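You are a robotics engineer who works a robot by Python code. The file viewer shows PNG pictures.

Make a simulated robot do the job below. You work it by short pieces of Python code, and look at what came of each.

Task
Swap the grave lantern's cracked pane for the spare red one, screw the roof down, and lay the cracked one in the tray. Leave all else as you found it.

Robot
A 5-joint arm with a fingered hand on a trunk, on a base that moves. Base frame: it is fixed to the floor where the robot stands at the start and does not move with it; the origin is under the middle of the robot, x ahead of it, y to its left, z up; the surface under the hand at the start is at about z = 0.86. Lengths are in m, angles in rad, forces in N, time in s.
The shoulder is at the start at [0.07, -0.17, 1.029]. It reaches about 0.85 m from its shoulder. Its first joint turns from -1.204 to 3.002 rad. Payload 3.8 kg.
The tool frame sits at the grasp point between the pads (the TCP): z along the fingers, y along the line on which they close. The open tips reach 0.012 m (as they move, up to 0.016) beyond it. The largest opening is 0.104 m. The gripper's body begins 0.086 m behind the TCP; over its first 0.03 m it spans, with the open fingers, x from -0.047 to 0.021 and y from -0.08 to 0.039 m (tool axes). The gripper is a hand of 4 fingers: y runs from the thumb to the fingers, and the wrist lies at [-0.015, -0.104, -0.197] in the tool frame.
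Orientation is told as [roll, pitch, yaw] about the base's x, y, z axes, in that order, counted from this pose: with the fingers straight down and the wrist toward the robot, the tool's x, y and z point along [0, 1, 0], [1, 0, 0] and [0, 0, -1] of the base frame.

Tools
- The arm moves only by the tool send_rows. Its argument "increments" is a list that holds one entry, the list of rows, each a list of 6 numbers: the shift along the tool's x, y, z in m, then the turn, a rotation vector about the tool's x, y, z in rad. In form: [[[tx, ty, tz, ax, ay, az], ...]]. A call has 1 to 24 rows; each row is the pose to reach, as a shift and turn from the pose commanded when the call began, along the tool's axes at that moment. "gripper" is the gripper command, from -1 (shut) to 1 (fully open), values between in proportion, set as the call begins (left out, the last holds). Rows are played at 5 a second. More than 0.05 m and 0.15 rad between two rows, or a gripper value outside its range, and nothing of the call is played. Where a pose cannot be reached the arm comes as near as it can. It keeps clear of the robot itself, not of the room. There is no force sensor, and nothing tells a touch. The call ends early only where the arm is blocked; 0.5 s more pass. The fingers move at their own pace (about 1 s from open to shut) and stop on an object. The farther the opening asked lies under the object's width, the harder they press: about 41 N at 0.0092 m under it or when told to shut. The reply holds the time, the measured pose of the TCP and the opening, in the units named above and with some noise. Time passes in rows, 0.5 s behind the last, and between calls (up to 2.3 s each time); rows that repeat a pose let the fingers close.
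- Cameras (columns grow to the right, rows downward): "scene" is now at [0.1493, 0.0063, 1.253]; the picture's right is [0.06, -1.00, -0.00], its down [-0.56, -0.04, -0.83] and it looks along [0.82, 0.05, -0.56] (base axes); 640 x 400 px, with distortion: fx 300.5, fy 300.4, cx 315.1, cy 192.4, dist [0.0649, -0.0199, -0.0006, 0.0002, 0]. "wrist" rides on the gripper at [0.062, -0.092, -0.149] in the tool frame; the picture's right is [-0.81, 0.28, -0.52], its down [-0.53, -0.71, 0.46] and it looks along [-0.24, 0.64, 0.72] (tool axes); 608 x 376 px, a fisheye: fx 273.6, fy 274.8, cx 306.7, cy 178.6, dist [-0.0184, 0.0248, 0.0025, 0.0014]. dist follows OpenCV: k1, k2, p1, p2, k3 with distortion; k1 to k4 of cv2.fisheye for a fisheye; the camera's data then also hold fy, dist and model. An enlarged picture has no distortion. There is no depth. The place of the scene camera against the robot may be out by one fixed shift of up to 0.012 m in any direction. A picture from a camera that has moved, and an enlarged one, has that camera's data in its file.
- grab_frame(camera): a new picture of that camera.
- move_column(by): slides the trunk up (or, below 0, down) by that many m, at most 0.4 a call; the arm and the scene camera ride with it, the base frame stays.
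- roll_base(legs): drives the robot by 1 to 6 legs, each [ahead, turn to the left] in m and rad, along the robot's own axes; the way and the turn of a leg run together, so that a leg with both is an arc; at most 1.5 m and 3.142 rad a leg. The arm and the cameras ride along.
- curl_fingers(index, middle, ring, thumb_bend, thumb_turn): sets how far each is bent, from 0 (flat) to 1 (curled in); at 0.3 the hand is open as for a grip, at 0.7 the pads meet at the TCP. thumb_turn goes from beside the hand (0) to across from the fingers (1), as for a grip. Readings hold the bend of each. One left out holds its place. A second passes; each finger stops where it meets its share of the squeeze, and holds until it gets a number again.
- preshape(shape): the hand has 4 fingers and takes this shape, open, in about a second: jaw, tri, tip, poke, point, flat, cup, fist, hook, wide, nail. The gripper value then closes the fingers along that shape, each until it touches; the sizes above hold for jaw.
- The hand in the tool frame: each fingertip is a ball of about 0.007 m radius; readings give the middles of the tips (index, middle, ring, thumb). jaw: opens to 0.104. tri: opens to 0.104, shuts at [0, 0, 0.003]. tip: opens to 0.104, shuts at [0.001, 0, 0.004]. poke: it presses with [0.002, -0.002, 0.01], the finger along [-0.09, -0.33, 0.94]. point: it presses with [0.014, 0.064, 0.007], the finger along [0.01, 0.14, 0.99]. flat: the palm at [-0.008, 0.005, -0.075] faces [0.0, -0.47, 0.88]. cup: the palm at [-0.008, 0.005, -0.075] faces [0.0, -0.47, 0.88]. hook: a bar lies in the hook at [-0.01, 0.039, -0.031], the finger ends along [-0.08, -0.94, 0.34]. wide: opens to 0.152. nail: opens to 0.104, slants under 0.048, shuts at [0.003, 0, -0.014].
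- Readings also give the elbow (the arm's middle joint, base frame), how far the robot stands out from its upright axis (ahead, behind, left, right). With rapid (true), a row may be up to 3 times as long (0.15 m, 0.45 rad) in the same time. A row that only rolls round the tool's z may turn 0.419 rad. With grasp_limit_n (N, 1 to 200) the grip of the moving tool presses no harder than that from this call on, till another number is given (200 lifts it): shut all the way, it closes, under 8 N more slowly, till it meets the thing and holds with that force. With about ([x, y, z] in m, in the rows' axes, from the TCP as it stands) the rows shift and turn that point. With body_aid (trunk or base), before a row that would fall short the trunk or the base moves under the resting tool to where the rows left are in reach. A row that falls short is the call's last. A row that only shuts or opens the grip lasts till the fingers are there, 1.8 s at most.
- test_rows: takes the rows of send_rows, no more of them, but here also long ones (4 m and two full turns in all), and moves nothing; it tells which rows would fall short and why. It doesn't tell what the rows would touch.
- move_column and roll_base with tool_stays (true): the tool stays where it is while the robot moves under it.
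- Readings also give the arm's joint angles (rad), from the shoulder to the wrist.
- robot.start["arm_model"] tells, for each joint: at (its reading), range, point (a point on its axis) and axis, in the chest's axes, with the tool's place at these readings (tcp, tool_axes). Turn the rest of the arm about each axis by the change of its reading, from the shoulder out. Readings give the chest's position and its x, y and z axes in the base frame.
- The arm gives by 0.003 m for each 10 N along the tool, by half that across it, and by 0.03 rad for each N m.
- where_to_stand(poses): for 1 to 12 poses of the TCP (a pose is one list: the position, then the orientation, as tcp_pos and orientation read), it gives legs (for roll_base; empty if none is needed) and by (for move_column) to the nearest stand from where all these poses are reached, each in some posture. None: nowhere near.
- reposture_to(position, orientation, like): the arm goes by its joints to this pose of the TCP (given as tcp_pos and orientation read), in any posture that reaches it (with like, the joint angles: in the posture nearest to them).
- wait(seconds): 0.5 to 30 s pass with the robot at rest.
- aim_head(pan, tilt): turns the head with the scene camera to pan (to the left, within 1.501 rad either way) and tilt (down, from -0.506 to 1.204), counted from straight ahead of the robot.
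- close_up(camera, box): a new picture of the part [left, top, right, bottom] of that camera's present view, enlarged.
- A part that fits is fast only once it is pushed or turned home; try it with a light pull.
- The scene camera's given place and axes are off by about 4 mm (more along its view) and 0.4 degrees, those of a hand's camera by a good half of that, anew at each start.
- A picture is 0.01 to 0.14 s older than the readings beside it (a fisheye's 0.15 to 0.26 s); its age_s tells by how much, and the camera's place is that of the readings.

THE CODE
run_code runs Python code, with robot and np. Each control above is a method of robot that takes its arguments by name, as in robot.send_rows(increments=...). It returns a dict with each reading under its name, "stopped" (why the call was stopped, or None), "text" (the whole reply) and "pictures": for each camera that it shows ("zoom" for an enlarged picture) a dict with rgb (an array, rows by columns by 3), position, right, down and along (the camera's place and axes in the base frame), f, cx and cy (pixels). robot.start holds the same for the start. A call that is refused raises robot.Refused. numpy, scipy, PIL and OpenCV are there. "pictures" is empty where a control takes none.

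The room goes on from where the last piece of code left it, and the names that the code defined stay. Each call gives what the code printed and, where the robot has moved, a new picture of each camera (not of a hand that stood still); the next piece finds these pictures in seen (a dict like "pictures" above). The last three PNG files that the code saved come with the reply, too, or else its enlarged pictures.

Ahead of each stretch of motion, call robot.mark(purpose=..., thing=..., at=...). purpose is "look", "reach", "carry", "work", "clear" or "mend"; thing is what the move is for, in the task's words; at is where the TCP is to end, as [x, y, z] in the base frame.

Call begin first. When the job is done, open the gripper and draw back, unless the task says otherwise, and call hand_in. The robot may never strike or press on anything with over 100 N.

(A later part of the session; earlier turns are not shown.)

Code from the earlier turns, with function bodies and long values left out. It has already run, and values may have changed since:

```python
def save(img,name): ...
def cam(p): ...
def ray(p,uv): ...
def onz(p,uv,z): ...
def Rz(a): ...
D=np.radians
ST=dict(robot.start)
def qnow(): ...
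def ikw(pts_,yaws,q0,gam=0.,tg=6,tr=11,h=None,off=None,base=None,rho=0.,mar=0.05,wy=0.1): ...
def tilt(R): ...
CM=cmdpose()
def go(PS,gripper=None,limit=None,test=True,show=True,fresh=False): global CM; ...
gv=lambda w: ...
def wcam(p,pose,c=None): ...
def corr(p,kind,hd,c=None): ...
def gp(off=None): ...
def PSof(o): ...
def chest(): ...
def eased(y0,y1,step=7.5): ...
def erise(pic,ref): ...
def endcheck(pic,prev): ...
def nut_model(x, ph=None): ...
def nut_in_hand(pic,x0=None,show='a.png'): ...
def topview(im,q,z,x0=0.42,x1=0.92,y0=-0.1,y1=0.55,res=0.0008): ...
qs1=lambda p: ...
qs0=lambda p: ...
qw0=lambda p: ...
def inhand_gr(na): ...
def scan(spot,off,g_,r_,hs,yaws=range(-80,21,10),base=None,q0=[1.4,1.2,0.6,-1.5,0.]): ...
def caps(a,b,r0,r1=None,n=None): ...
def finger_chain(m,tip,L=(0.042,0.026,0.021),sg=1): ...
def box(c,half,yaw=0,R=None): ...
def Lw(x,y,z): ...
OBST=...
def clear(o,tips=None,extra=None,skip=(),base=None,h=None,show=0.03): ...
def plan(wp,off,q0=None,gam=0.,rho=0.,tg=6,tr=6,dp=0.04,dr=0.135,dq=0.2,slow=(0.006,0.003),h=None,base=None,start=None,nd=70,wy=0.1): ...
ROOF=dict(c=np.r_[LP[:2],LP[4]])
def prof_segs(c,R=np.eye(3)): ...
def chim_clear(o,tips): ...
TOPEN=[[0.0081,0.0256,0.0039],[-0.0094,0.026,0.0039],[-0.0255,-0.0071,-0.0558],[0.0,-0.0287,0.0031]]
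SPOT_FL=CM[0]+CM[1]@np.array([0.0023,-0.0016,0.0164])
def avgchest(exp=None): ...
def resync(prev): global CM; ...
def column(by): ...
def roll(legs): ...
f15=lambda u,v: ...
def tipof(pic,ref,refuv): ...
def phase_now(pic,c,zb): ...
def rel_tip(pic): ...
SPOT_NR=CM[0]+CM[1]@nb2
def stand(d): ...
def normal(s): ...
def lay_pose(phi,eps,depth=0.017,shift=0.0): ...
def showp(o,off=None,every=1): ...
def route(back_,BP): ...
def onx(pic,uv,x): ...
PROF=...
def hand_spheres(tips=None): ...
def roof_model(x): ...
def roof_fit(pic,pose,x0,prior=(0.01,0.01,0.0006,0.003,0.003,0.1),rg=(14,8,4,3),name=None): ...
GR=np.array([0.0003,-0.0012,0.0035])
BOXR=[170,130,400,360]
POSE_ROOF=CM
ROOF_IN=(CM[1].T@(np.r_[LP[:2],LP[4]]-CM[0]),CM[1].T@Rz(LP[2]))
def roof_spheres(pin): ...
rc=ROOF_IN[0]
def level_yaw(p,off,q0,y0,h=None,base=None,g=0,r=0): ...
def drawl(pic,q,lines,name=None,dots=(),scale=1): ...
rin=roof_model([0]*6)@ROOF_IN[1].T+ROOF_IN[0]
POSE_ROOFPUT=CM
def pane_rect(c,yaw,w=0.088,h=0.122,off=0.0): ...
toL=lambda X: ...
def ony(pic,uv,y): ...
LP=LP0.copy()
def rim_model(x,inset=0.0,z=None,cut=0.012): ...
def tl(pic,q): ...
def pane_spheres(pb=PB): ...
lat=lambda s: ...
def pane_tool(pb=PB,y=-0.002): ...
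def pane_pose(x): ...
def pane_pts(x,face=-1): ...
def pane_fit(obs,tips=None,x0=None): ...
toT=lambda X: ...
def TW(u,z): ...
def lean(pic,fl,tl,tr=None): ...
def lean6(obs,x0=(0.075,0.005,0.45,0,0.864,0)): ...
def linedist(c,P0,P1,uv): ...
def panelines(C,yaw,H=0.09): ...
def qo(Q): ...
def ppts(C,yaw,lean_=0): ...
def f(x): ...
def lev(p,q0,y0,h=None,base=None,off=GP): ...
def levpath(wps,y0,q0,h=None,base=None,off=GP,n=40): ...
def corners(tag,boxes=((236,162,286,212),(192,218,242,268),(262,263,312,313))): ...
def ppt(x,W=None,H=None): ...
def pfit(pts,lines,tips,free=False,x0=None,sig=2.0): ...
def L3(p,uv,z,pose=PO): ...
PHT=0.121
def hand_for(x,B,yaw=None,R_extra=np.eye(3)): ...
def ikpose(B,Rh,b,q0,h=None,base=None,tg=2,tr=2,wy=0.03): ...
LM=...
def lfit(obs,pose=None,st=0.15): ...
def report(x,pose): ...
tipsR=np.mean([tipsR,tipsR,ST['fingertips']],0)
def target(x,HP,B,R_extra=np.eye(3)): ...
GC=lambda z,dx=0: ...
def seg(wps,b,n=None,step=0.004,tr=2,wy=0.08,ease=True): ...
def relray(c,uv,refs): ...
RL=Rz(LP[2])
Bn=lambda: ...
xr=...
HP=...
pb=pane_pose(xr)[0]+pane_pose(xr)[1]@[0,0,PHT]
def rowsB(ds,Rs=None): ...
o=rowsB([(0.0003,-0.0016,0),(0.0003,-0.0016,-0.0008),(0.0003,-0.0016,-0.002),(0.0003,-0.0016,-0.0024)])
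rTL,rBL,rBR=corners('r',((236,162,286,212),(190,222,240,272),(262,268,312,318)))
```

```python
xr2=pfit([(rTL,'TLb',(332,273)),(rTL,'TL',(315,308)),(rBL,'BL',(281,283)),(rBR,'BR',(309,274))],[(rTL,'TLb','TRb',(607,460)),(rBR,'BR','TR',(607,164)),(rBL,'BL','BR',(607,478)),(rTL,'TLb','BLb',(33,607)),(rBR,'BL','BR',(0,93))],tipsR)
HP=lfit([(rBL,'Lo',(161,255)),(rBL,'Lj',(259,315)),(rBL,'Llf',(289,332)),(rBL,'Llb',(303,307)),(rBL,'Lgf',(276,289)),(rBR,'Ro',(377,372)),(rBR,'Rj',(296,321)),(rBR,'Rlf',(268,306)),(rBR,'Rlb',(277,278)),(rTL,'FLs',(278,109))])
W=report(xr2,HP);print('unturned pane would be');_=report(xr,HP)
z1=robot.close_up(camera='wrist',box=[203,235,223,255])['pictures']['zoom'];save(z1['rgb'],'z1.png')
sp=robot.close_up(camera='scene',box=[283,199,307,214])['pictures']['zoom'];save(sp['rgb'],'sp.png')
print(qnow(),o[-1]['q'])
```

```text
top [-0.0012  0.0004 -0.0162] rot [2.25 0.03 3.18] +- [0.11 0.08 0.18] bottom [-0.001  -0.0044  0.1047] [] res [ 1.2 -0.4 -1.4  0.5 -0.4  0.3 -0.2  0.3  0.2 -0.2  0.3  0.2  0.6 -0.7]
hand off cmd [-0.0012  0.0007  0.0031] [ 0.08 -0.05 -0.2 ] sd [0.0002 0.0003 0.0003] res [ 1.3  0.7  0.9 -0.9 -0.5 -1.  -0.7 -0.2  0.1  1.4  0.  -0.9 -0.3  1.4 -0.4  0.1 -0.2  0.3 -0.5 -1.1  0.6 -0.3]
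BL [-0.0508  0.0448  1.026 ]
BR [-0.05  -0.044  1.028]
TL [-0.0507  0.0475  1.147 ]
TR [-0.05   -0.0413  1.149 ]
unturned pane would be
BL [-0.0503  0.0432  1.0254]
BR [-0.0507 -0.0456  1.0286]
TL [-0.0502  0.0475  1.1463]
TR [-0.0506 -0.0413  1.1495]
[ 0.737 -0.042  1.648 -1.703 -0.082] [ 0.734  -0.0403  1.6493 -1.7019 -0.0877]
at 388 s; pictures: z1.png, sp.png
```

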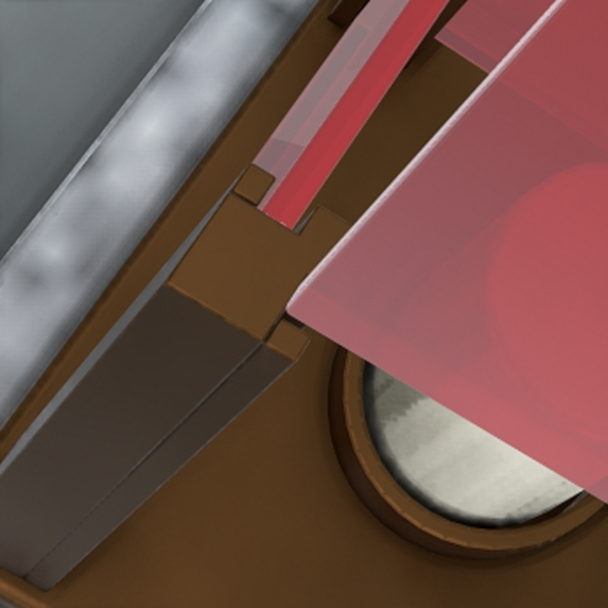

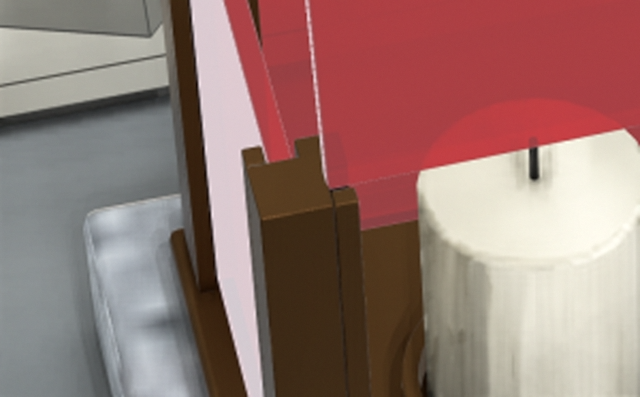

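```python
def rowsR(ds):
    # pure shifts of the commanded pose by joint-space IK near the present command
    q=ikw([Bn()],[D(tilt(CM[1])[0])],qnow(),D(tilt(CM[1])[1]),2,2,off=pb,rho=D(tilt(CM[1])[2]),wy=0.08)[0]['q']
    return rowsB(ds)
o=rowsB([(-0.0003,-0.0008,0.0002),(-0.0003,-0.0008,0.0002)]);showp(o,pb)
go(PSof(o))
rTL,rBL,rBR=corners('r',((236,162,286,212),(190,222,240,272),(262,268,312,318)))
```

```text
0 [0.5726 0.0295 1.0241] [-1.6 -2.1 -1.5] [ 0.73 -0.04  1.65 -1.7  -0.09] 0.0
1 [0.5726 0.0295 1.0241] [-1.6 -2.1 -1.5] [ 0.73 -0.04  1.65 -1.7  -0.09] 0.0
t 388.7 tcp [0.5725, 0.0344, 1.1278] ori [-1.4 -2.  -1.7] w 0.0023 q [ 0.735 -0.04   1.648 -1.702 -0.084] chest [-0.0512, 0.2481, 1.3681] hd -7.05 stopped None
meas-cmd (array([-0.0011, -0.0005, -0.001 ]), array([ 0.11,  0.06, -0.15])) tilt [-1.7 -2.  -1.4]
at 389 s; pictures: scene, wrist, rTL.png, rBL.png, rBR.png
```

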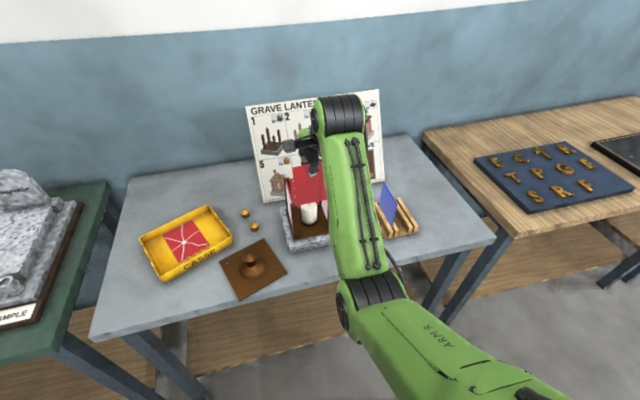

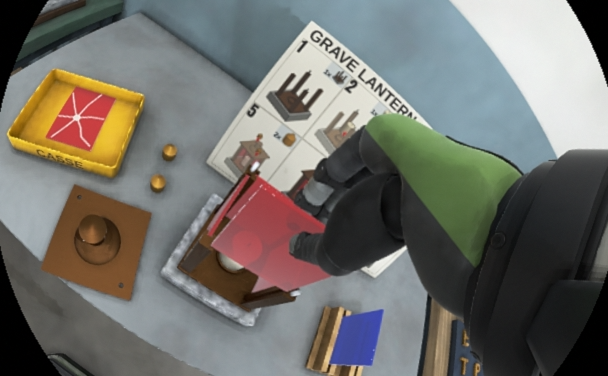

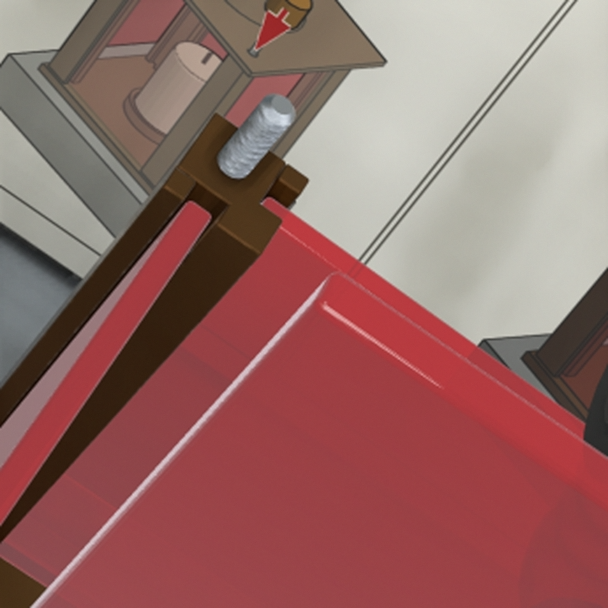

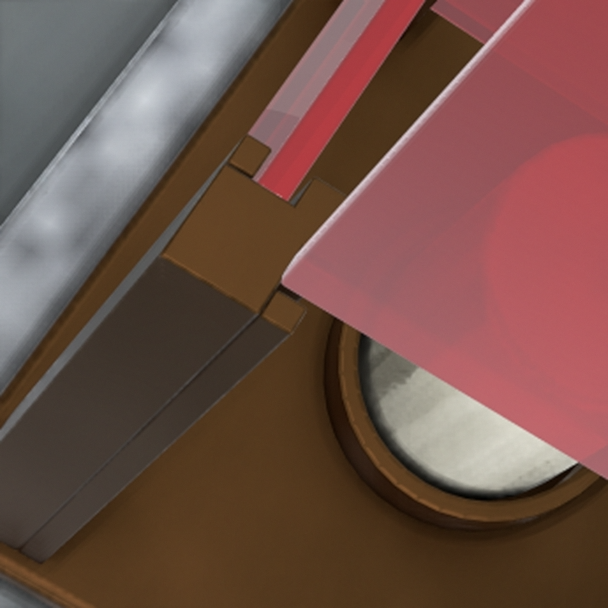

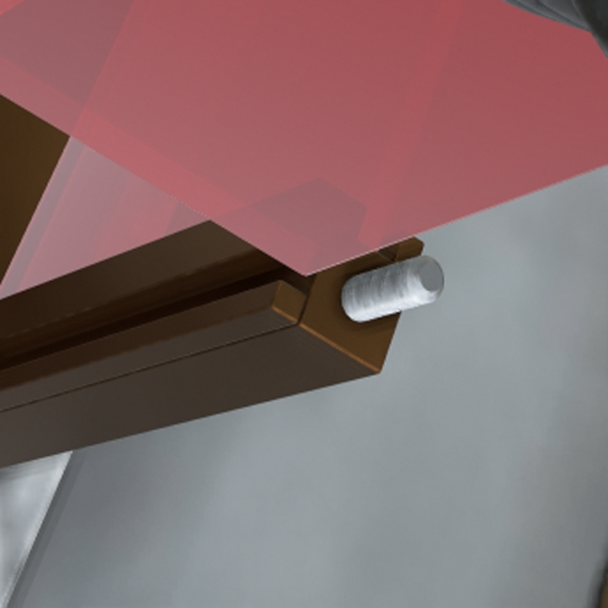

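```python
robot.mark(purpose='mend',thing='spare red pane',at=[float(v) for v in CM[0]+[0,0,0.0015]])
o=rowsB([(0,0,0.0016),(0,0,0.0016)]);showp(o,pb)
go(PSof(o))
rTL,rBL,rBR=corners('r',((236,162,286,212),(190,222,240,272),(262,268,312,318)))
```

```text
0 [0.5726 0.0295 1.0257] [-1.6 -2.1 -1.5] [ 0.74 -0.04  1.65 -1.71 -0.09] 0.0
1 [0.5726 0.0295 1.0257] [-1.6 -2.1 -1.5] [ 0.74 -0.04  1.65 -1.71 -0.09] 0.0
t 389.3 tcp [0.575, 0.0344, 1.1309] ori [-1.4 -2.  -1.7] w 0.0023 q [ 0.74  -0.04   1.648 -1.707 -0.082] chest [-0.0512, 0.2481, 1.3681] hd -7.05 stopped None
meas-cmd (array([ 0.0014, -0.0005,  0.0005]), array([ 0.11,  0.06, -0.15])) tilt [-1.7 -2.  -1.4]
at 389 s; pictures: scene, wrist, rTL.png, rBL.png, rBR.png
```

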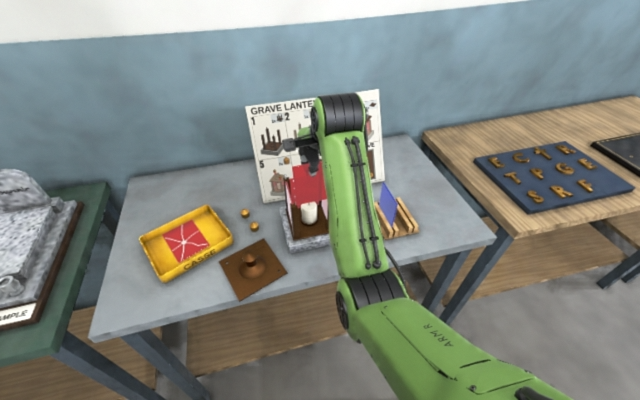

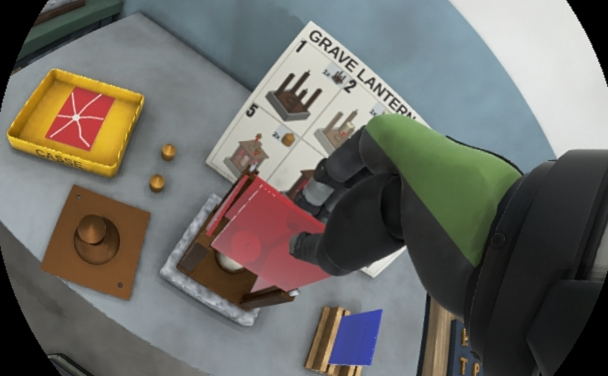

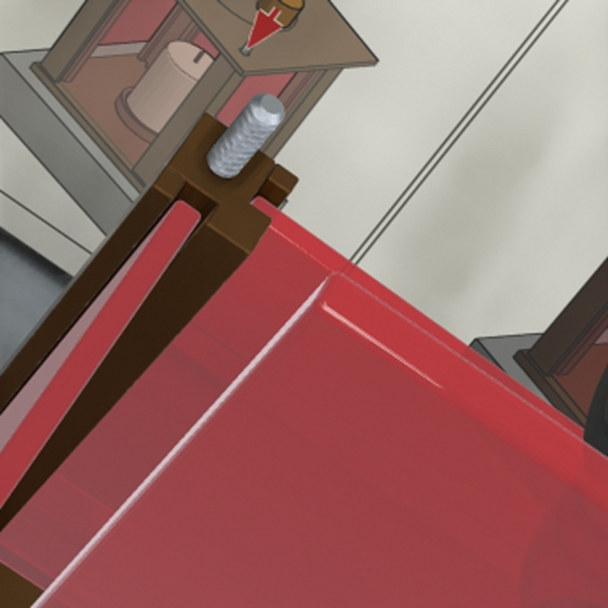

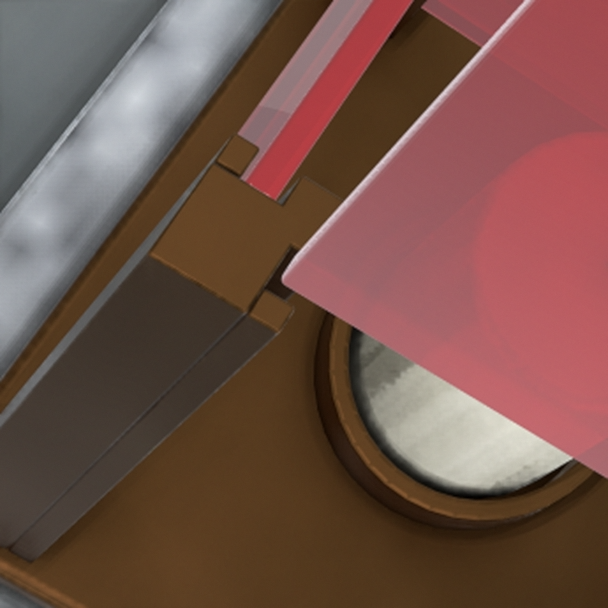

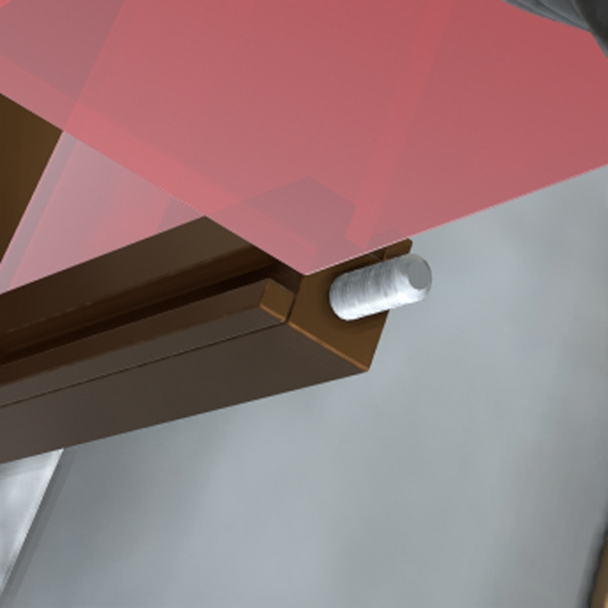

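```python
xr=pfit([(rTL,'TLb',(334,271)),(rTL,'TL',(317,306)),(rBL,'BL',(281,283)),(rBR,'BR',(306,276))],[(rTL,'TLb','TRb',(607,457)),(rBR,'BR','TR',(607,165)),(rBL,'BL','BR',(607,479)),(rTL,'TLb','BLb',(33,607)),(rBR,'BL','BR',(0,95))],tipsR)
HP=lfit([(rBL,'Lo',(149,254)),(rBL,'Lj',(247,313)),(rBL,'Llf',(278,331)),(rBL,'Llb',(292,306)),(rBL,'Lgf',(264,288)),(rBL,'Lgb',(292,245)),(rBR,'Ro',(368,372)),(rBR,'Rj',(287,321)),(rBR,'Rlf',(259,306)),(rBR,'Rlb',(268,278)),(rTL,'FLs',(268,107))])
W=report(xr,HP)
```

```text
top [-0.0013  0.0006 -0.016 ] rot [2.4  0.09 3.39] +- [0.11 0.08 0.18] bottom [-0.001  -0.0045  0.1049] [] res [ 1.3 -0.4 -1.2  0.3 -0.6  0.1  0.2  0.4 -0.2 -0.1 -0.   0.1  0.7 -1. ]
hand off cmd [-0.0005  0.0004  0.0013] [ 0.1  -0.12 -0.22] sd [0.0002 0.0003 0.0003] res [ 1.3  0.5  1.2 -0.2 -0.8 -1.  -0.9 -0.2  0.5  1.3 -0.6  0.3  0.1 -1.  -0.4  1.3 -0.5 -0.1 -0.3  0.1  0.3 -1.3  0.7 -0.8]
BL [-0.0502  0.0437  1.0258]
BR [-0.0498 -0.045   1.0278]
TL [-0.0499  0.0465  1.1468]
TR [-0.0495 -0.0423  1.1488]
at 389 s; pictures: none, as the robot has not moved
```

```python
robot.mark(purpose='work',thing='spare red pane',at=[0.5732,0.0341,1.007])
o=rowsB([(-0.0009,0.0002,0),(-0.0009,0.0002,-0.001),(-0.0009,0.0002,-0.0025),(-0.0009,0.0002,-0.004),(-0.0009,0.0002,-0.0055),(-0.0009,0.0002,-0.006)]);showp(o,pb,5)
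go(PSof(o))
rTL,rBL,rBR=corners('r',((236,162,286,212),(190,222,240,272),(262,268,312,318)))
```

```text
0 [0.5717 0.0297 1.0257] [-1.6 -2.1 -1.5] [ 0.73 -0.04  1.66 -1.71 -0.09] 0.0
5 [0.5717 0.0297 1.0197] [-1.6 -2.1 -1.5] [ 0.72 -0.04  1.65 -1.69 -0.09] 0.0
t 390.7 tcp [0.5718, 0.0362, 1.1254] ori [-1.1 -2.  -1.7] w 0.0023 q [ 0.724 -0.042  1.653 -1.695 -0.084] chest [-0.0513, 0.2481, 1.3681] hd -7.05 stopped None
meas-cmd (array([-0.0009,  0.0011,  0.001 ]), array([ 0.38,  0.06, -0.09])) tilt [-1.7 -2.  -1.1]
at 391 s; pictures: scene, wrist, rTL.png, rBL.png, rBR.png
```

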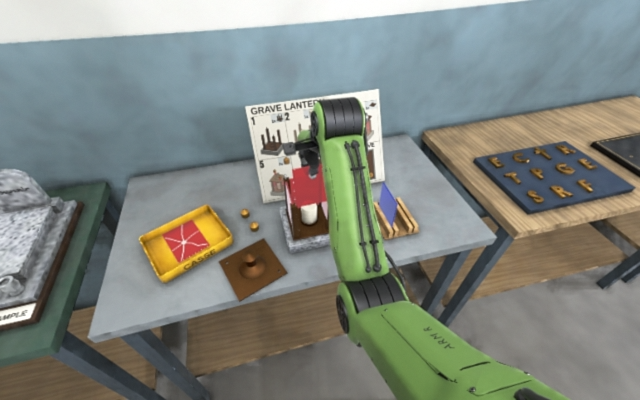

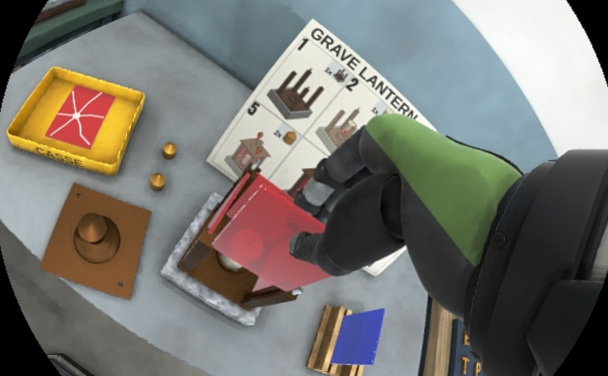

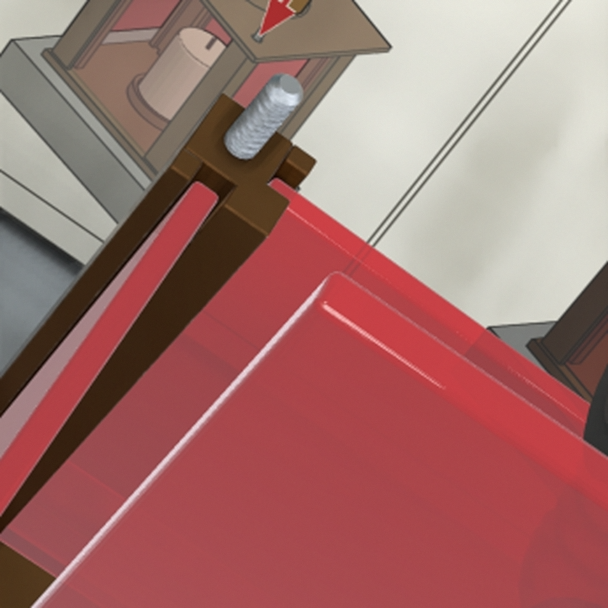

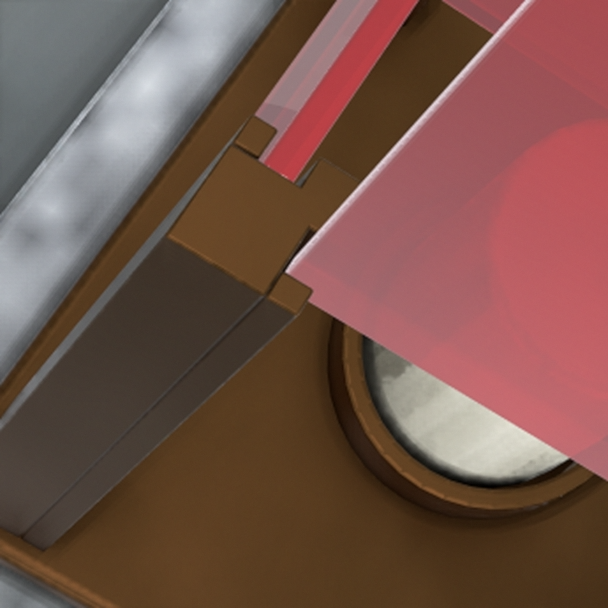

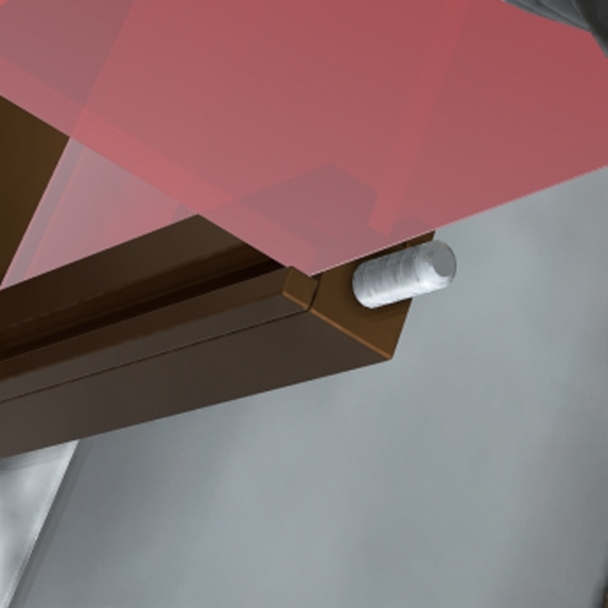

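```python
OFFT=RL@np.array([-0.0007,0.0005,0.0018])
tP,RP=pane_pose(xr)
B0=Bn()+OFFT;z0=B0[2];print('bottom now',np.round(toL(B0),4))
T0=tilt(CM[1]);T1=np.array([-3.3,-2.2,-0.25])
depths=np.r_[0.004,0.010,0.018,np.arange(0.029,z0-0.9004-0.012,0.012),z0-0.9004-0.009,z0-0.9004-0.004,z0-0.9004-0.001,z0-0.9004+0.0008,z0-0.9004+0.0012]
o=[];q=qnow()
for d in depths:
    k=min(d/0.035,1);T=T0+(T1-T0)*k;zb=z0-d
    mouth=tP+RP@[0,0,max(PHT-(1.026-zb),0.016)]      # pane point that passes the mouth
    zm=zb+(pb-mouth)[2]
    a=ikw([GC(zm)-OFFT],[D(T[0])],q,D(T[1]),2,2,off=mouth,rho=D(T[2]),wy=0.05)[0];q=a['q'];o.append(a)
    print(round(d,4),'bottom',np.round(toL(a['p']+a['R']@pb+OFFT),4),'pinch',np.round(toL(a['p']+a['R']@(tP+RP@[0,0,0.019])+OFFT),4),tilt(a['R']).round(1))
clear(o,skip=('body','red'))
```

```text
bottom now [-0.0513 -0.0022  1.0215]
0.004 bottom [-0.0509 -0.0021  1.0175] pinch [-0.0504  0.0018  1.1193] [-1.8 -2.1 -1.4]
0.01 bottom [-0.0509 -0.0022  1.0115] pinch [-0.0504  0.0014  1.1133] [-2.1 -2.1 -1.2]
0.018 bottom [-0.051  -0.0023  1.0035] pinch [-0.0505  0.0009  1.1053] [-2.5 -2.1 -1. ]
0.029 bottom [-0.051  -0.0023  0.9924] pinch [-0.0505  0.0004  1.0943] [-3.1 -2.2 -0.7]
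0.041 bottom [-0.051  -0.0023  0.9804] pinch [-0.0506  0.0001  1.0823] [-3.4 -2.2 -0.5]
0.053 bottom [-0.0511 -0.0023  0.9684] pinch [-0.0506  0.      1.0703] [-3.4 -2.2 -0.6]
0.065 bottom [-0.0511 -0.0025  0.9564] pinch [-0.0507 -0.0001  1.0583] [-3.4 -2.2 -0.6]
0.077 bottom [-0.0512 -0.0026  0.9444] pinch [-0.0507 -0.0001  1.0462] [-3.4 -2.2 -0.6]
0.089 bottom [-0.0512 -0.0027  0.9324] pinch [-0.0508 -0.0002  1.0342] [-3.4 -2.2 -0.6]
0.101 bottom [-0.0513 -0.0029  0.9204] pinch [-0.0508 -0.0003  1.0222] [-3.4 -2.2 -0.6]
0.1121 bottom [-0.0513 -0.0029  0.9093] pinch [-0.0508 -0.0003  1.0112] [-3.4 -2.2 -0.7]
0.1171 bottom [-0.0513 -0.0029  0.9043] pinch [-0.0508 -0.0003  1.0062] [-3.4 -2.2 -0.7]
0.1201 bottom [-0.0513 -0.0029  0.9013] pinch [-0.0508 -0.0003  1.0032] [-3.4 -2.2 -0.7]
0.1219 bottom [-0.0513 -0.0029  0.8995] pinch [-0.0508 -0.0003  1.0014] [-3.4 -2.2 -0.7]
0.1223 bottom [-0.0513 -0.0029  0.8991] pinch [-0.0508 -0.0003  1.001 ] [-3.4 -2.2 -0.7]
clear {'studNR': (0.0095, 'finger2', 14)}
at 391 s; pictures: none, as the robot has not moved
```

```python
pb=tP+RP@[0,0,PHT]
B0=Bn()+OFFT;z0=B0[2];print('bottom now',np.round(toL(B0),4))
T1=np.array([-4.1,-2.2,-0.1])
depths=np.r_[0.004,0.010,0.018,np.arange(0.029,z0-0.9004-0.012,0.012),z0-0.9004-0.009,z0-0.9004-0.004,z0-0.9004-0.001,z0-0.9004+0.0008,z0-0.9004+0.0012]
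o=[];q=qnow()
for d in depths:
    k=min(d/0.04,1);T=T0+(T1-T0)*k;zb=z0-d
    mouth=tP+RP@[0,0,max(PHT-(1.026-zb),0.016)];zm=zb+(pb-mouth)[2]
    a=ikw([GC(zm)-OFFT],[D(T[0])],q,D(T[1]),2,2,off=mouth,rho=D(T[2]),wy=0.03)[0];q=a['q'];o.append(a)
for a in o[::3]+o[-1:]: print('bottom',np.round(toL(a['p']+a['R']@pb+OFFT),4),'pinch',np.round(toL(a['p']+a['R']@(tP+RP@[0,0,0.019])+OFFT),4),tilt(a['R']).round(1))
go(PSof(o));print(ST['fingertips'])
ws=robot.close_up(camera='wrist',box=[200,120,380,300])['pictures']['zoom'];save(ws['rgb'],'ws.png')
rTL=robot.close_up(camera='wrist',box=[236,162,286,212])['pictures']['zoom'];save(rTL['rgb'],'rTL.png')
sp2=robot.close_up(camera='scene',box=[255,170,383,250])['pictures']['zoom'];save(sp2['rgb'],'sp2.png')
```

```text
bottom now [-0.0513 -0.0005  1.0213]
bottom [-0.0508 -0.0005  1.0173] pinch [-0.0504  0.0017  1.1192] [-1.8 -2.1 -1.4]
bottom [-0.0509 -0.0005  0.9923] pinch [-0.0505  0.0001  1.0942] [-3.4 -2.2 -0.5]
bottom [-0.051  -0.0002  0.9562] pinch [-0.0507 -0.0003  1.0582] [-4.1 -2.2 -0.1]
bottom [-0.0512 -0.0003  0.9202] pinch [-0.0508 -0.0003  1.0222] [-4.1 -2.2 -0.1]
bottom [-0.0512 -0.0003  0.9013] pinch [-0.0508 -0.0003  1.0033] [-4.1 -2.2 -0.2]
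bottom [-0.0512 -0.0003  0.8991] pinch [-0.0508 -0.0003  1.0011] [-4.1 -2.2 -0.2]
t 393.7 tcp [0.5728, 0.0342, 1.004] ori [-0.2 -2.3 -3.9] w 0.0017 q [ 0.538 -0.031  1.513 -1.365 -0.049] chest [-0.0508, 0.2485, 1.3682] hd -7.05 stopped None
meas-cmd (array([0.0003, 0.0014, 0.0017]), array([-0.07, -0.09,  0.25])) tilt [-3.9 -2.3 -0.2]
[[0.0075, 0.0073, 0.0035], [-0.0079, 0.0058, 0.0032], [-0.025, -0.0043, -0.0659], [-0.0011, -0.0082, 0.002]]
at 394 s; pictures: scene, wrist, ws.png, rTL.png, sp2.png
```

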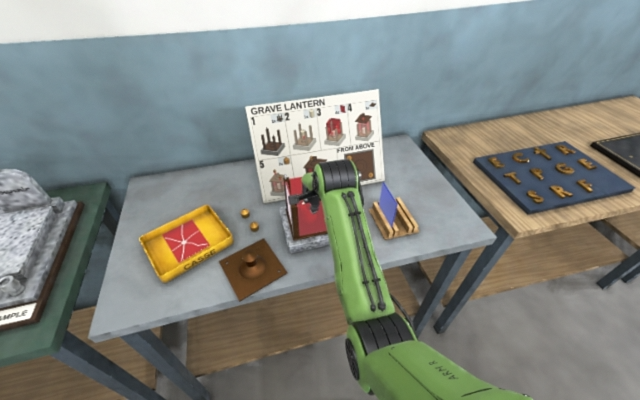

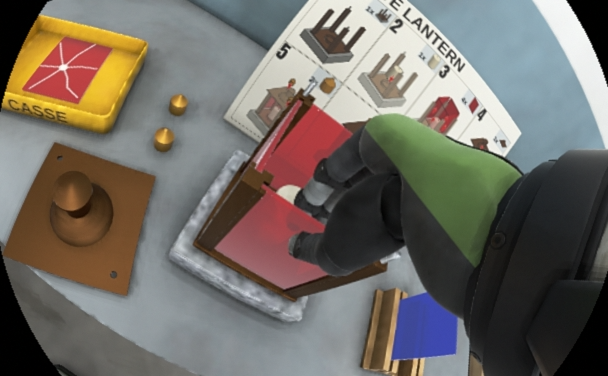

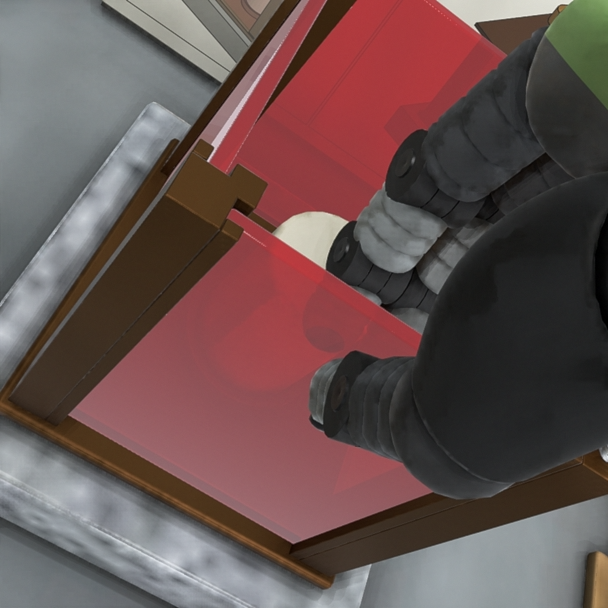

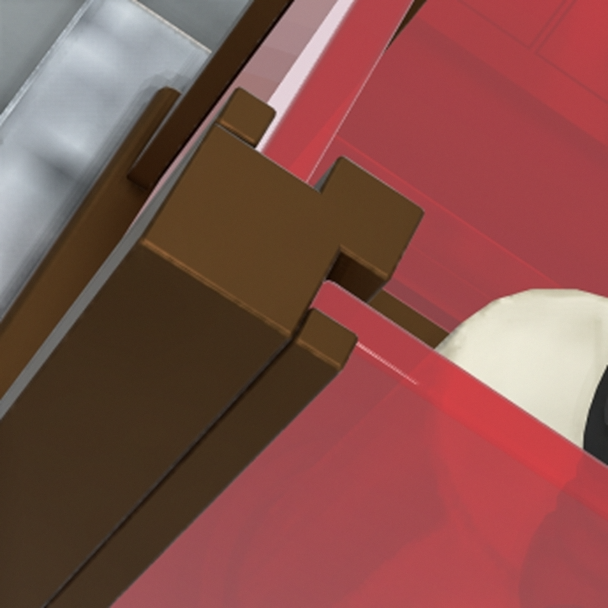

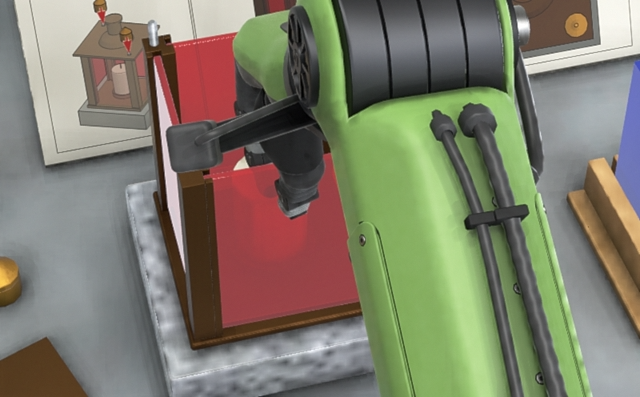

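```python
HP=lfit([(rTL,'Lo',(141,241)),(rTL,'Lj',(291,339)),(rTL,'Llf',(339,371)),(rTL,'Llb',(358,338)),(rTL,'Lgf',(312,307)),(rTL,'Lgb',(341,247))])
cw=wcam(rTL,HP);o_,d_=ray(cw,(327,281));oL=np.array(toL(o_));dL=RL.T@d_
for xb in(-0.0498,-0.0490,-0.0482): print('top back corner',(oL+dL*(xb-oL[0])/dL[0]).round(4))
print(POSE_ROOF,POSE_ROOFPUT,ROOF_IN,rc,rin,GR,ROOF,PROF,TOPEN)
wq=robot.close_up(camera='wrist',box=[0,135,170,305])['pictures']['zoom'];save(wq['rgb'],'wq.png')
sq=robot.close_up(camera='scene',box=[200,235,312,305])['pictures']['zoom'];save(sq['rgb'],'sq.png')
```

```text
hand off cmd [ 0.0039 -0.0001 -0.0006] [-0.02  0.02  0.78] sd [0.0007 0.0002 0.0008] res [-1.5 -0.6  2.6  0.7  0.1 -1.5 -2.6 -1.4  0.8  1.5  0.7  1.4 -0.1  0.1]
top back corner [-0.0498  0.0446  1.0244]
top back corner [-0.049   0.0445  1.0234]
top back corner [-0.0482  0.0443  1.0224]
(array([0.6218, 0.0264, 1.0628]), array([[ 0.0958,  0.9954, -0.0002],
       [ 0.9954, -0.0958, -0.0021],
       [-0.0021, -0.    , -1.    ]])) (array([0.5479, 0.2106, 0.8973]), array([[-0.2366,  0.9716,  0.    ],
       [ 0.9716,  0.2366, -0.    ],
       [-0.    , -0.    , -1.    ]])) (array([0.0013, 0.0004, 0.0335]), array([[ 0.    ,  1.    , -0.0021],
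       [ 1.    , -0.    , -0.    ],
       [-0.    , -0.0021, -1.    ]])) [0.0013 0.0004 0.0335] [[ 0.0689 -0.0672  0.0334]
 [-0.0663 -0.0672  0.0336]
 [-0.0663  0.068   0.0336]
 [ 0.0689  0.068   0.0334]
 [ 0.0689 -0.0672  0.0334]] [ 0.0003 -0.0012  0.0035] {'c': array([0.6223, 0.0276, 1.0293])} [[0.035  0.    ]
 [0.0315 0.008 ]
 [0.024  0.0155]
 [0.0137 0.02  ]
 [0.0137 0.048 ]
 [0.019  0.048 ]
 [0.019  0.0525]
 [0.003  0.06  ]
 [0.     0.06  ]] [[0.0081, 0.0256, 0.0039], [-0.0094, 0.026, 0.0039], [-0.0255, -0.0071, -0.0558], [0.0, -0.0287, 0.0031]]
at 394 s; pictures: wq.png, sq.png
```

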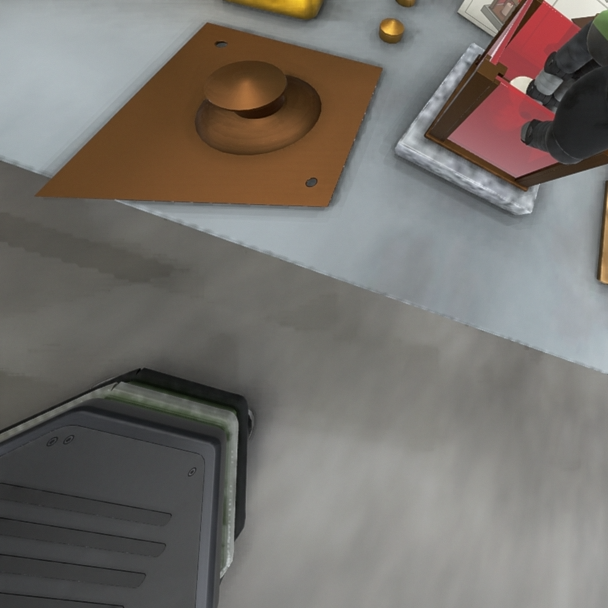

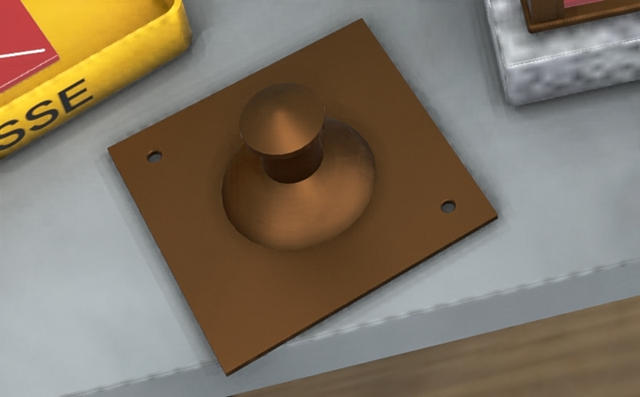

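```python
ZR=0.8638
def roofpts(c,uvs,z=ZR):
    X=np.array([onz(c,uv,z) for uv in uvs]);cen=X[:4].mean(0)
    yw=np.mean([np.arctan2(*(X[0]-X[3])[[1,0]]),np.arctan2(*(X[1]-X[2])[[1,0]]),np.arctan2(*(X[0]-X[1])[[1,0]])-np.pi/2,np.arctan2(*(X[3]-X[2])[[1,0]])-np.pi/2])
    print('centre',cen.round(4),'yaw',np.degrees(yw).round(2),'sides',[round(float(np.linalg.norm(X[i]-X[(i+1)%4])),4) for i in range(4)],'holes',[(Rz(yw).T@(x-cen))[:2].round(4) for x in X[4:]]);return cen,yw
rs_=roofpts(corr(cam(sq),'s',chest()[2]),[(107,148),(362,18),(497,213),(225,373),(154,156),(448,205)])
rw_=roofpts(wcam(wq,(CM[0]+OFFT,CM[1])),[(207,22),(382,68),(328,207),(36,196),(221,44),(311,182)])
c,A,hd=chest()
RT=np.array([0.548,0.2115,ZR+0.030]);RLn=np.array([0.6223,0.0276,1.0297+0.030])
for hdg in(-8,-5.5,-3,0,3,6,8.5,11):
    b=(c[0],c[1],D(hdg));a=lev(RT,[0.55,-0.2,1.5,-1.4,-0.2],15,base=b,off=GR);a2=lev(RLn,[0.7,0,1.5,-1.6,0],-5,base=b,off=GR);a3=lev(RT+[0,0,0.1],[0.55,-0.2,1.5,-1.4,-0.2],15,base=b,off=GR)
    print(hdg,'table',tilt(a['R']).round(1),a['q'].round(2),'up',tilt(a3['R']).round(1),a3['q'].round(2),'lantern',tilt(a2['R']).round(1),a2['q'].round(2))
```

```text
centre [0.5455 0.2115 0.8638] yaw 14.52 sides [0.1354, 0.1341, 0.1356, 0.1349] holes [array([0.0507, 0.0509]), array([-0.0506, -0.0511])]
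centre [0.5483 0.2129 0.8638] yaw 14.42 sides [0.1348, 0.1353, 0.1351, 0.1355] holes [array([0.0509, 0.0508]), array([-0.0508, -0.0503])]
-8 table [23.8  0.   0. ] [ 0.45 -0.32  1.22 -1.1  -0.5 ] up [28.1 -0.   0. ] [ 0.52 -0.36  1.45 -1.43 -0.54] lantern [-3.6 -0.   0. ] [ 0.79 -0.05  1.28 -1.42 -0.05]
-5.5 table [22.2  0.   0. ] [ 0.43 -0.29  1.27 -1.11 -0.44] up [26.1 -0.   0. ] [ 0.5  -0.32  1.5  -1.44 -0.48] lantern [-5.7  0.  -0. ] [ 0.77  0.    1.33 -1.45  0.  ]
-3 table [20.6 -0.   0. ] [ 0.41 -0.25  1.31 -1.12 -0.38] up [24. -0.  0.] [ 0.48 -0.28  1.55 -1.44 -0.42] lantern [-8. -0.  0.] [ 0.74  0.05  1.37 -1.47  0.06]
0 table [18.7 -0.   0. ] [ 0.38 -0.2   1.37 -1.14 -0.31] up [21.5 -0.   0. ] [ 0.46 -0.22  1.6  -1.46 -0.34] lantern [-10.9   0.    0. ] [ 0.71  0.11  1.42 -1.5   0.14]
3 table [16.8  0.   0. ] [ 0.36 -0.15  1.42 -1.15 -0.23] up [18.9 -0.  -0. ] [ 0.44 -0.17  1.65 -1.47 -0.25] lantern [-14.1  -0.    0. ] [ 0.69  0.18  1.47 -1.53  0.23]
6 table [14.9 -0.  -0. ] [ 0.33 -0.1   1.46 -1.16 -0.15] up [16.2  0.   0. ] [ 0.42 -0.11  1.7  -1.48 -0.17] lantern [-17.6   0.   -0. ] [ 0.66  0.24  1.51 -1.56  0.32]
8.5 table [13.2 -0.  -0. ] [ 0.31 -0.05  1.5  -1.17 -0.08] up [14.  0. -0.] [ 0.4  -0.06  1.73 -1.49 -0.09] lantern [-20.8  -0.   -0. ] [ 0.63  0.3   1.54 -1.58  0.41]
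11 table [11.6 -0.  -0. ] [ 0.29 -0.01  1.53 -1.18 -0.01] up [11.7 -0.   0. ] [ 0.38 -0.01  1.77 -1.5  -0.01] lantern [-24.2  -0.   -0. ] [ 0.6   0.35  1.57 -1.61  0.5 ]
at 394 s; pictures: none, as the robot has not moved
```

```python
robot.mark(purpose='clear',thing='spare red pane',at=[0.572,0.034,1.075])
p0=gp(GR);T=tilt(CM[1])
o=plan([list(p0)+[T[0]],list(p0+[0,0,0.035])+[-3.8],list(p0+[0.004,0.004,0.078])+[-3.0]],GR,gam=D(np.array([T[1],-1.5,-0.5])),dp=0.03,slow=(0.008,0.012),tg=2,tr=2,wy=0.02)
showp(o,GR);clear(o,tips=TOPEN,skip=('body','red'))
go([CM,CM]+PSof(o),gripper=gv(0.058))
robot.mark(purpose='reach',thing='roof',at=[0.547,0.212,0.897])
roll([[0,D(5.0)-chest()[2]]])
print(gp(GR),tilt(CM[1]),ST['fingertips'])
sl=robot.close_up(camera='scene',box=[300,160,460,260])['pictures']['zoom'];save(sl['rgb'],'sl.png')
```

```text
0 [0.5715 0.0332 1.0108] [-4.2 -2.  -0.1] [ 0.55 -0.03  1.53 -1.4  -0.04] 0.0
1 [0.5715 0.0332 1.0361] [-4.  -1.4 -0.2] [ 0.59 -0.03  1.56 -1.48 -0.05] 0.0
2 [0.5734 0.0351 1.0616] [-3.6 -0.8 -0.2] [ 0.64 -0.04  1.58 -1.56 -0.05] 0.0
3 [0.5755 0.0372 1.0768] [-3.2 -0.5 -0.1] [ 0.67 -0.04  1.58 -1.6  -0.05] 0.0
clear {'studNR': (0.0116, 'finger2', 0)}
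t 396.6 tcp [0.5759, 0.0374, 1.0804] ori [-0.2 -0.5 -3.2] w 0.0567 q [ 0.672 -0.042  1.578 -1.597 -0.054] chest [-0.0504, 0.2485, 1.3682] hd -7.05 stopped None
meas-cmd (array([-0.0007,  0.0006,  0.0001]), array([-0.05,  0.04,  0.03])) tilt [-3.2 -0.5 -0.2]
t 398.0 tcp [0.6071, 0.1715, 1.0803] ori [-0.1 -0.5  8.9] w 0.0567 q [ 0.672 -0.04   1.576 -1.595 -0.056] chest [-0.0503, 0.248, 1.3682] hd -7.05 stopped None
chest from tool [-0.0508  0.2475  1.3692] 5.06 read [-0.0503  0.248   1.3682] 5.0
[0.6054 0.1719 1.0771] [ 8.9256 -0.4845 -0.1316] [[0.0093, 0.0363, 0.0039], [-0.0087, 0.0365, 0.0043], [-0.0256, -0.0071, -0.0561], [-0.0001, -0.0368, 0.0032]]
at 398 s; pictures: scene, wrist, sl.png
```

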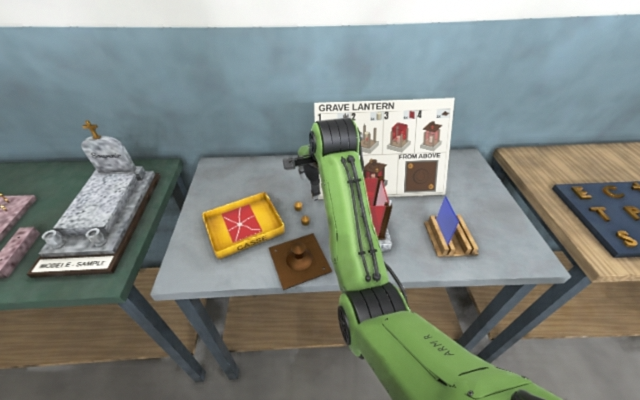

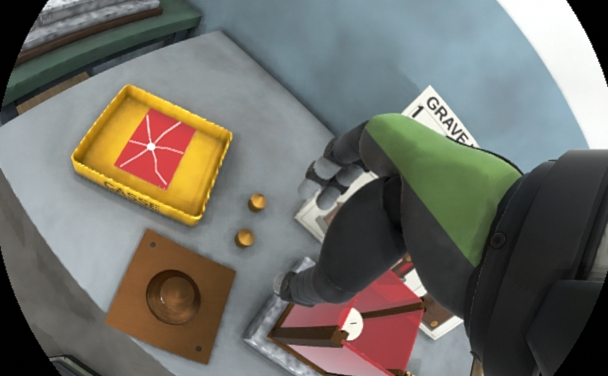

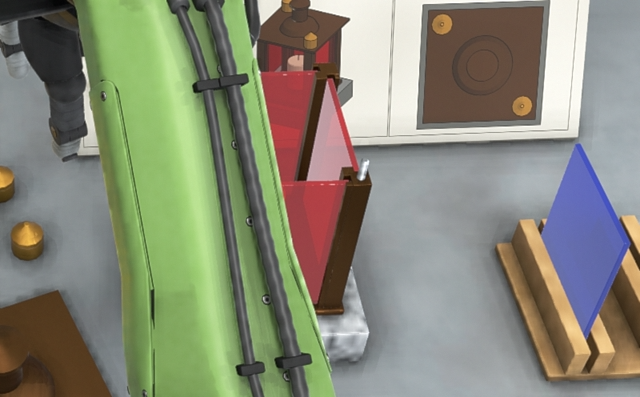

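```python
wq=robot.close_up(camera='wrist',box=[95,220,245,370])['pictures']['zoom'];save(wq['rgb'],'wq.png')
wn=robot.close_up(camera='wrist',box=[215,185,285,255])['pictures']['zoom'];save(wn['rgb'],'wn.png')
wl_=robot.close_up(camera='wrist',box=[255,236,395,376])['pictures']['zoom'];save(wl_['rgb'],'wl_.png')
POSE_V=CM
```

```text
at 398 s; pictures: wq.png, wn.png, wl_.png
```

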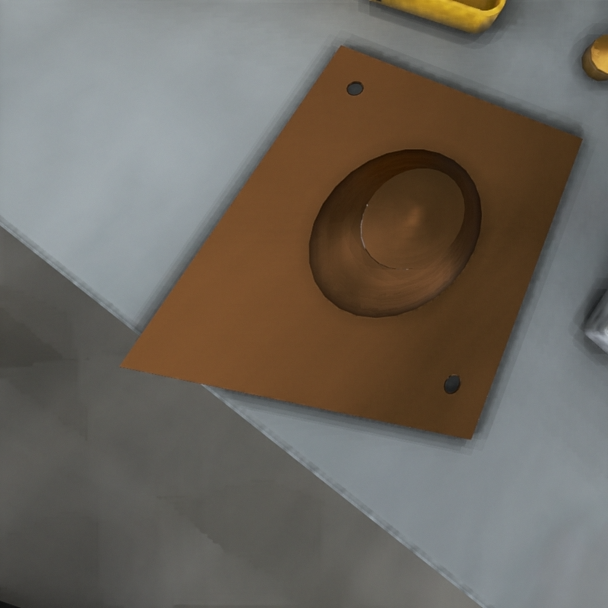

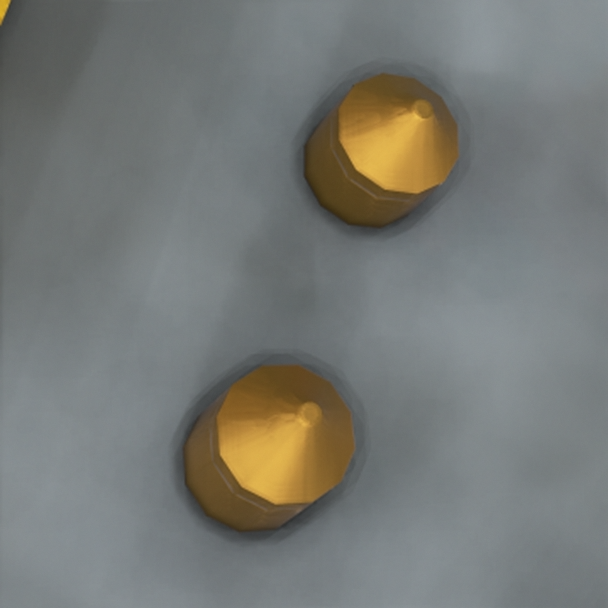

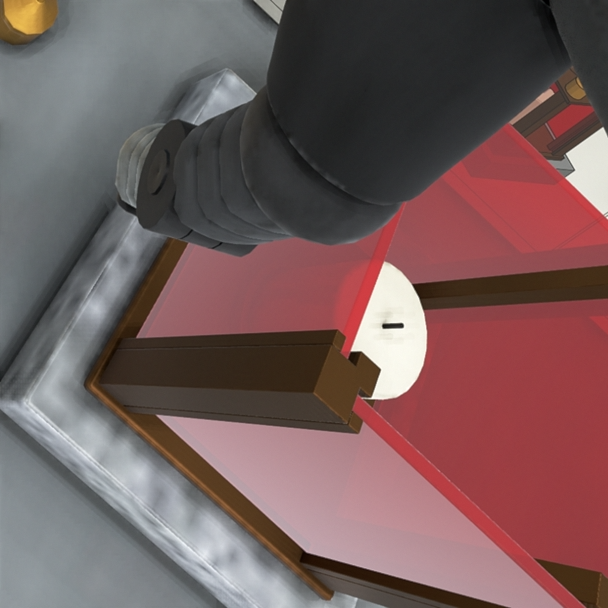

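```python
cw=wcam(wq,CM)
for z in(0.8638,0.862): rw_=roofpts(cw,[(342,45),(582,139),(472,437),(121,366),(355,88),(452,383)],z)
print('chimney tip',onz(cw,(416,213),ZR+0.060).round(4))
cn=wcam(wn,CM)
for nm,uv,uv2 in(('FL',(422,108),(399,133)),('NR',(309,413),(286,435))): print(nm,onz(cn,uv,0.889).round(4),onz(cn,uv2,0.878).round(4))
print(SPOT_FL,SPOT_NR)
```

```text
centre [0.5489 0.2106 0.8638] yaw 14.36 sides [0.1349, 0.1344, 0.135, 0.1355] holes [array([0.0507, 0.0511]), array([-0.051 , -0.0502])]
centre [0.5491 0.2106 0.862 ] yaw 14.36 sides [0.1356, 0.135, 0.1356, 0.1362] holes [array([0.051 , 0.0513]), array([-0.0512, -0.0505])]
chimney tip [0.5484 0.2115 0.9238]
FL [0.7379 0.195  0.889 ] [0.7378 0.1947 0.878 ]
NR [0.6762 0.1793 0.889 ] [0.676 0.179 0.878]
[0.7364 0.1978 0.8604] [0.6755 0.1806 0.8611]
at 398 s; pictures: none, as the robot has not moved
```

```python
ROOF['c']=np.array([0.5486,0.2110,ZR]);G=ROOF['c']+[0,0,0.030]
OBST['roofT']=(np.array([0.5486,0.2110,0.862]),OBST['roofT'][1],Rz(D(14.4)))
OBST.pop('red',None)
p0=gp(GR)
lp=levpath([p0,(0.572,0.196,1.01),G+[0.002,-0.001,0.062],G+[0,0,0.03],G],9,qnow(),off=GR,n=12);lp[0][3]=tilt(CM[1])[0]
o=plan(lp,GR,tg=2,tr=2,wy=0.02,dp=0.035,slow=(0.012,0.003));showp(o,GR,2);clear(o,skip=('chimT',));print(chim_clear(o,ST['fingertips']))
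go(PSof(o))
wq=robot.close_up(camera='wrist',box=BOXR)['pictures']['zoom'];save(wq['rgb'],'wq.png')
```

```text
0 [0.597  0.1782 1.0617] [10.1 -0.   0. ] [ 0.63 -0.05  1.59 -1.58 -0.07] 0.0
2 [0.569  0.198  1.0037] [14.2 -0.   0. ] [ 0.49 -0.1   1.62 -1.47 -0.14] 0.0
4 [0.5492 0.2107 0.9412] [16.3  0.  -0. ] [ 0.38 -0.12  1.57 -1.31 -0.19] 0.0
6 [0.5486 0.211  0.9051] [15.8  0.  -0. ] [ 0.35 -0.12  1.48 -1.19 -0.18] 0.0
8 [0.5486 0.211  0.8938] [15.6 -0.  -0. ] [ 0.35 -0.12  1.44 -1.15 -0.18] 0.0
clear {'table': (0.0259, 'finger1', 8), 'roofT': (0.0219, 'finger1', 8)}
[(137, 'thumb'), (106, 'thumb'), (77, 'thumb'), (51, 'thumb'), (23, 'thumb'), (10, 'thumb'), (11, 'thumb'), (14, 'finger2'), (11, 'finger2')]
t 400.0 tcp [0.5507, 0.2123, 0.8975] ori [ 0.1  0.1 15.8] w 0.0567 q [ 0.351 -0.117  1.438 -1.154 -0.183] chest [-0.0521, 0.2479, 1.3697] hd 5.0 stopped None
meas-cmd (array([0.0009, 0.0013, 0.0002]), array([0.04, 0.07, 0.24])) tilt [15.8  0.1  0.1]
at 400 s; pictures: scene, wrist, wq.png
```

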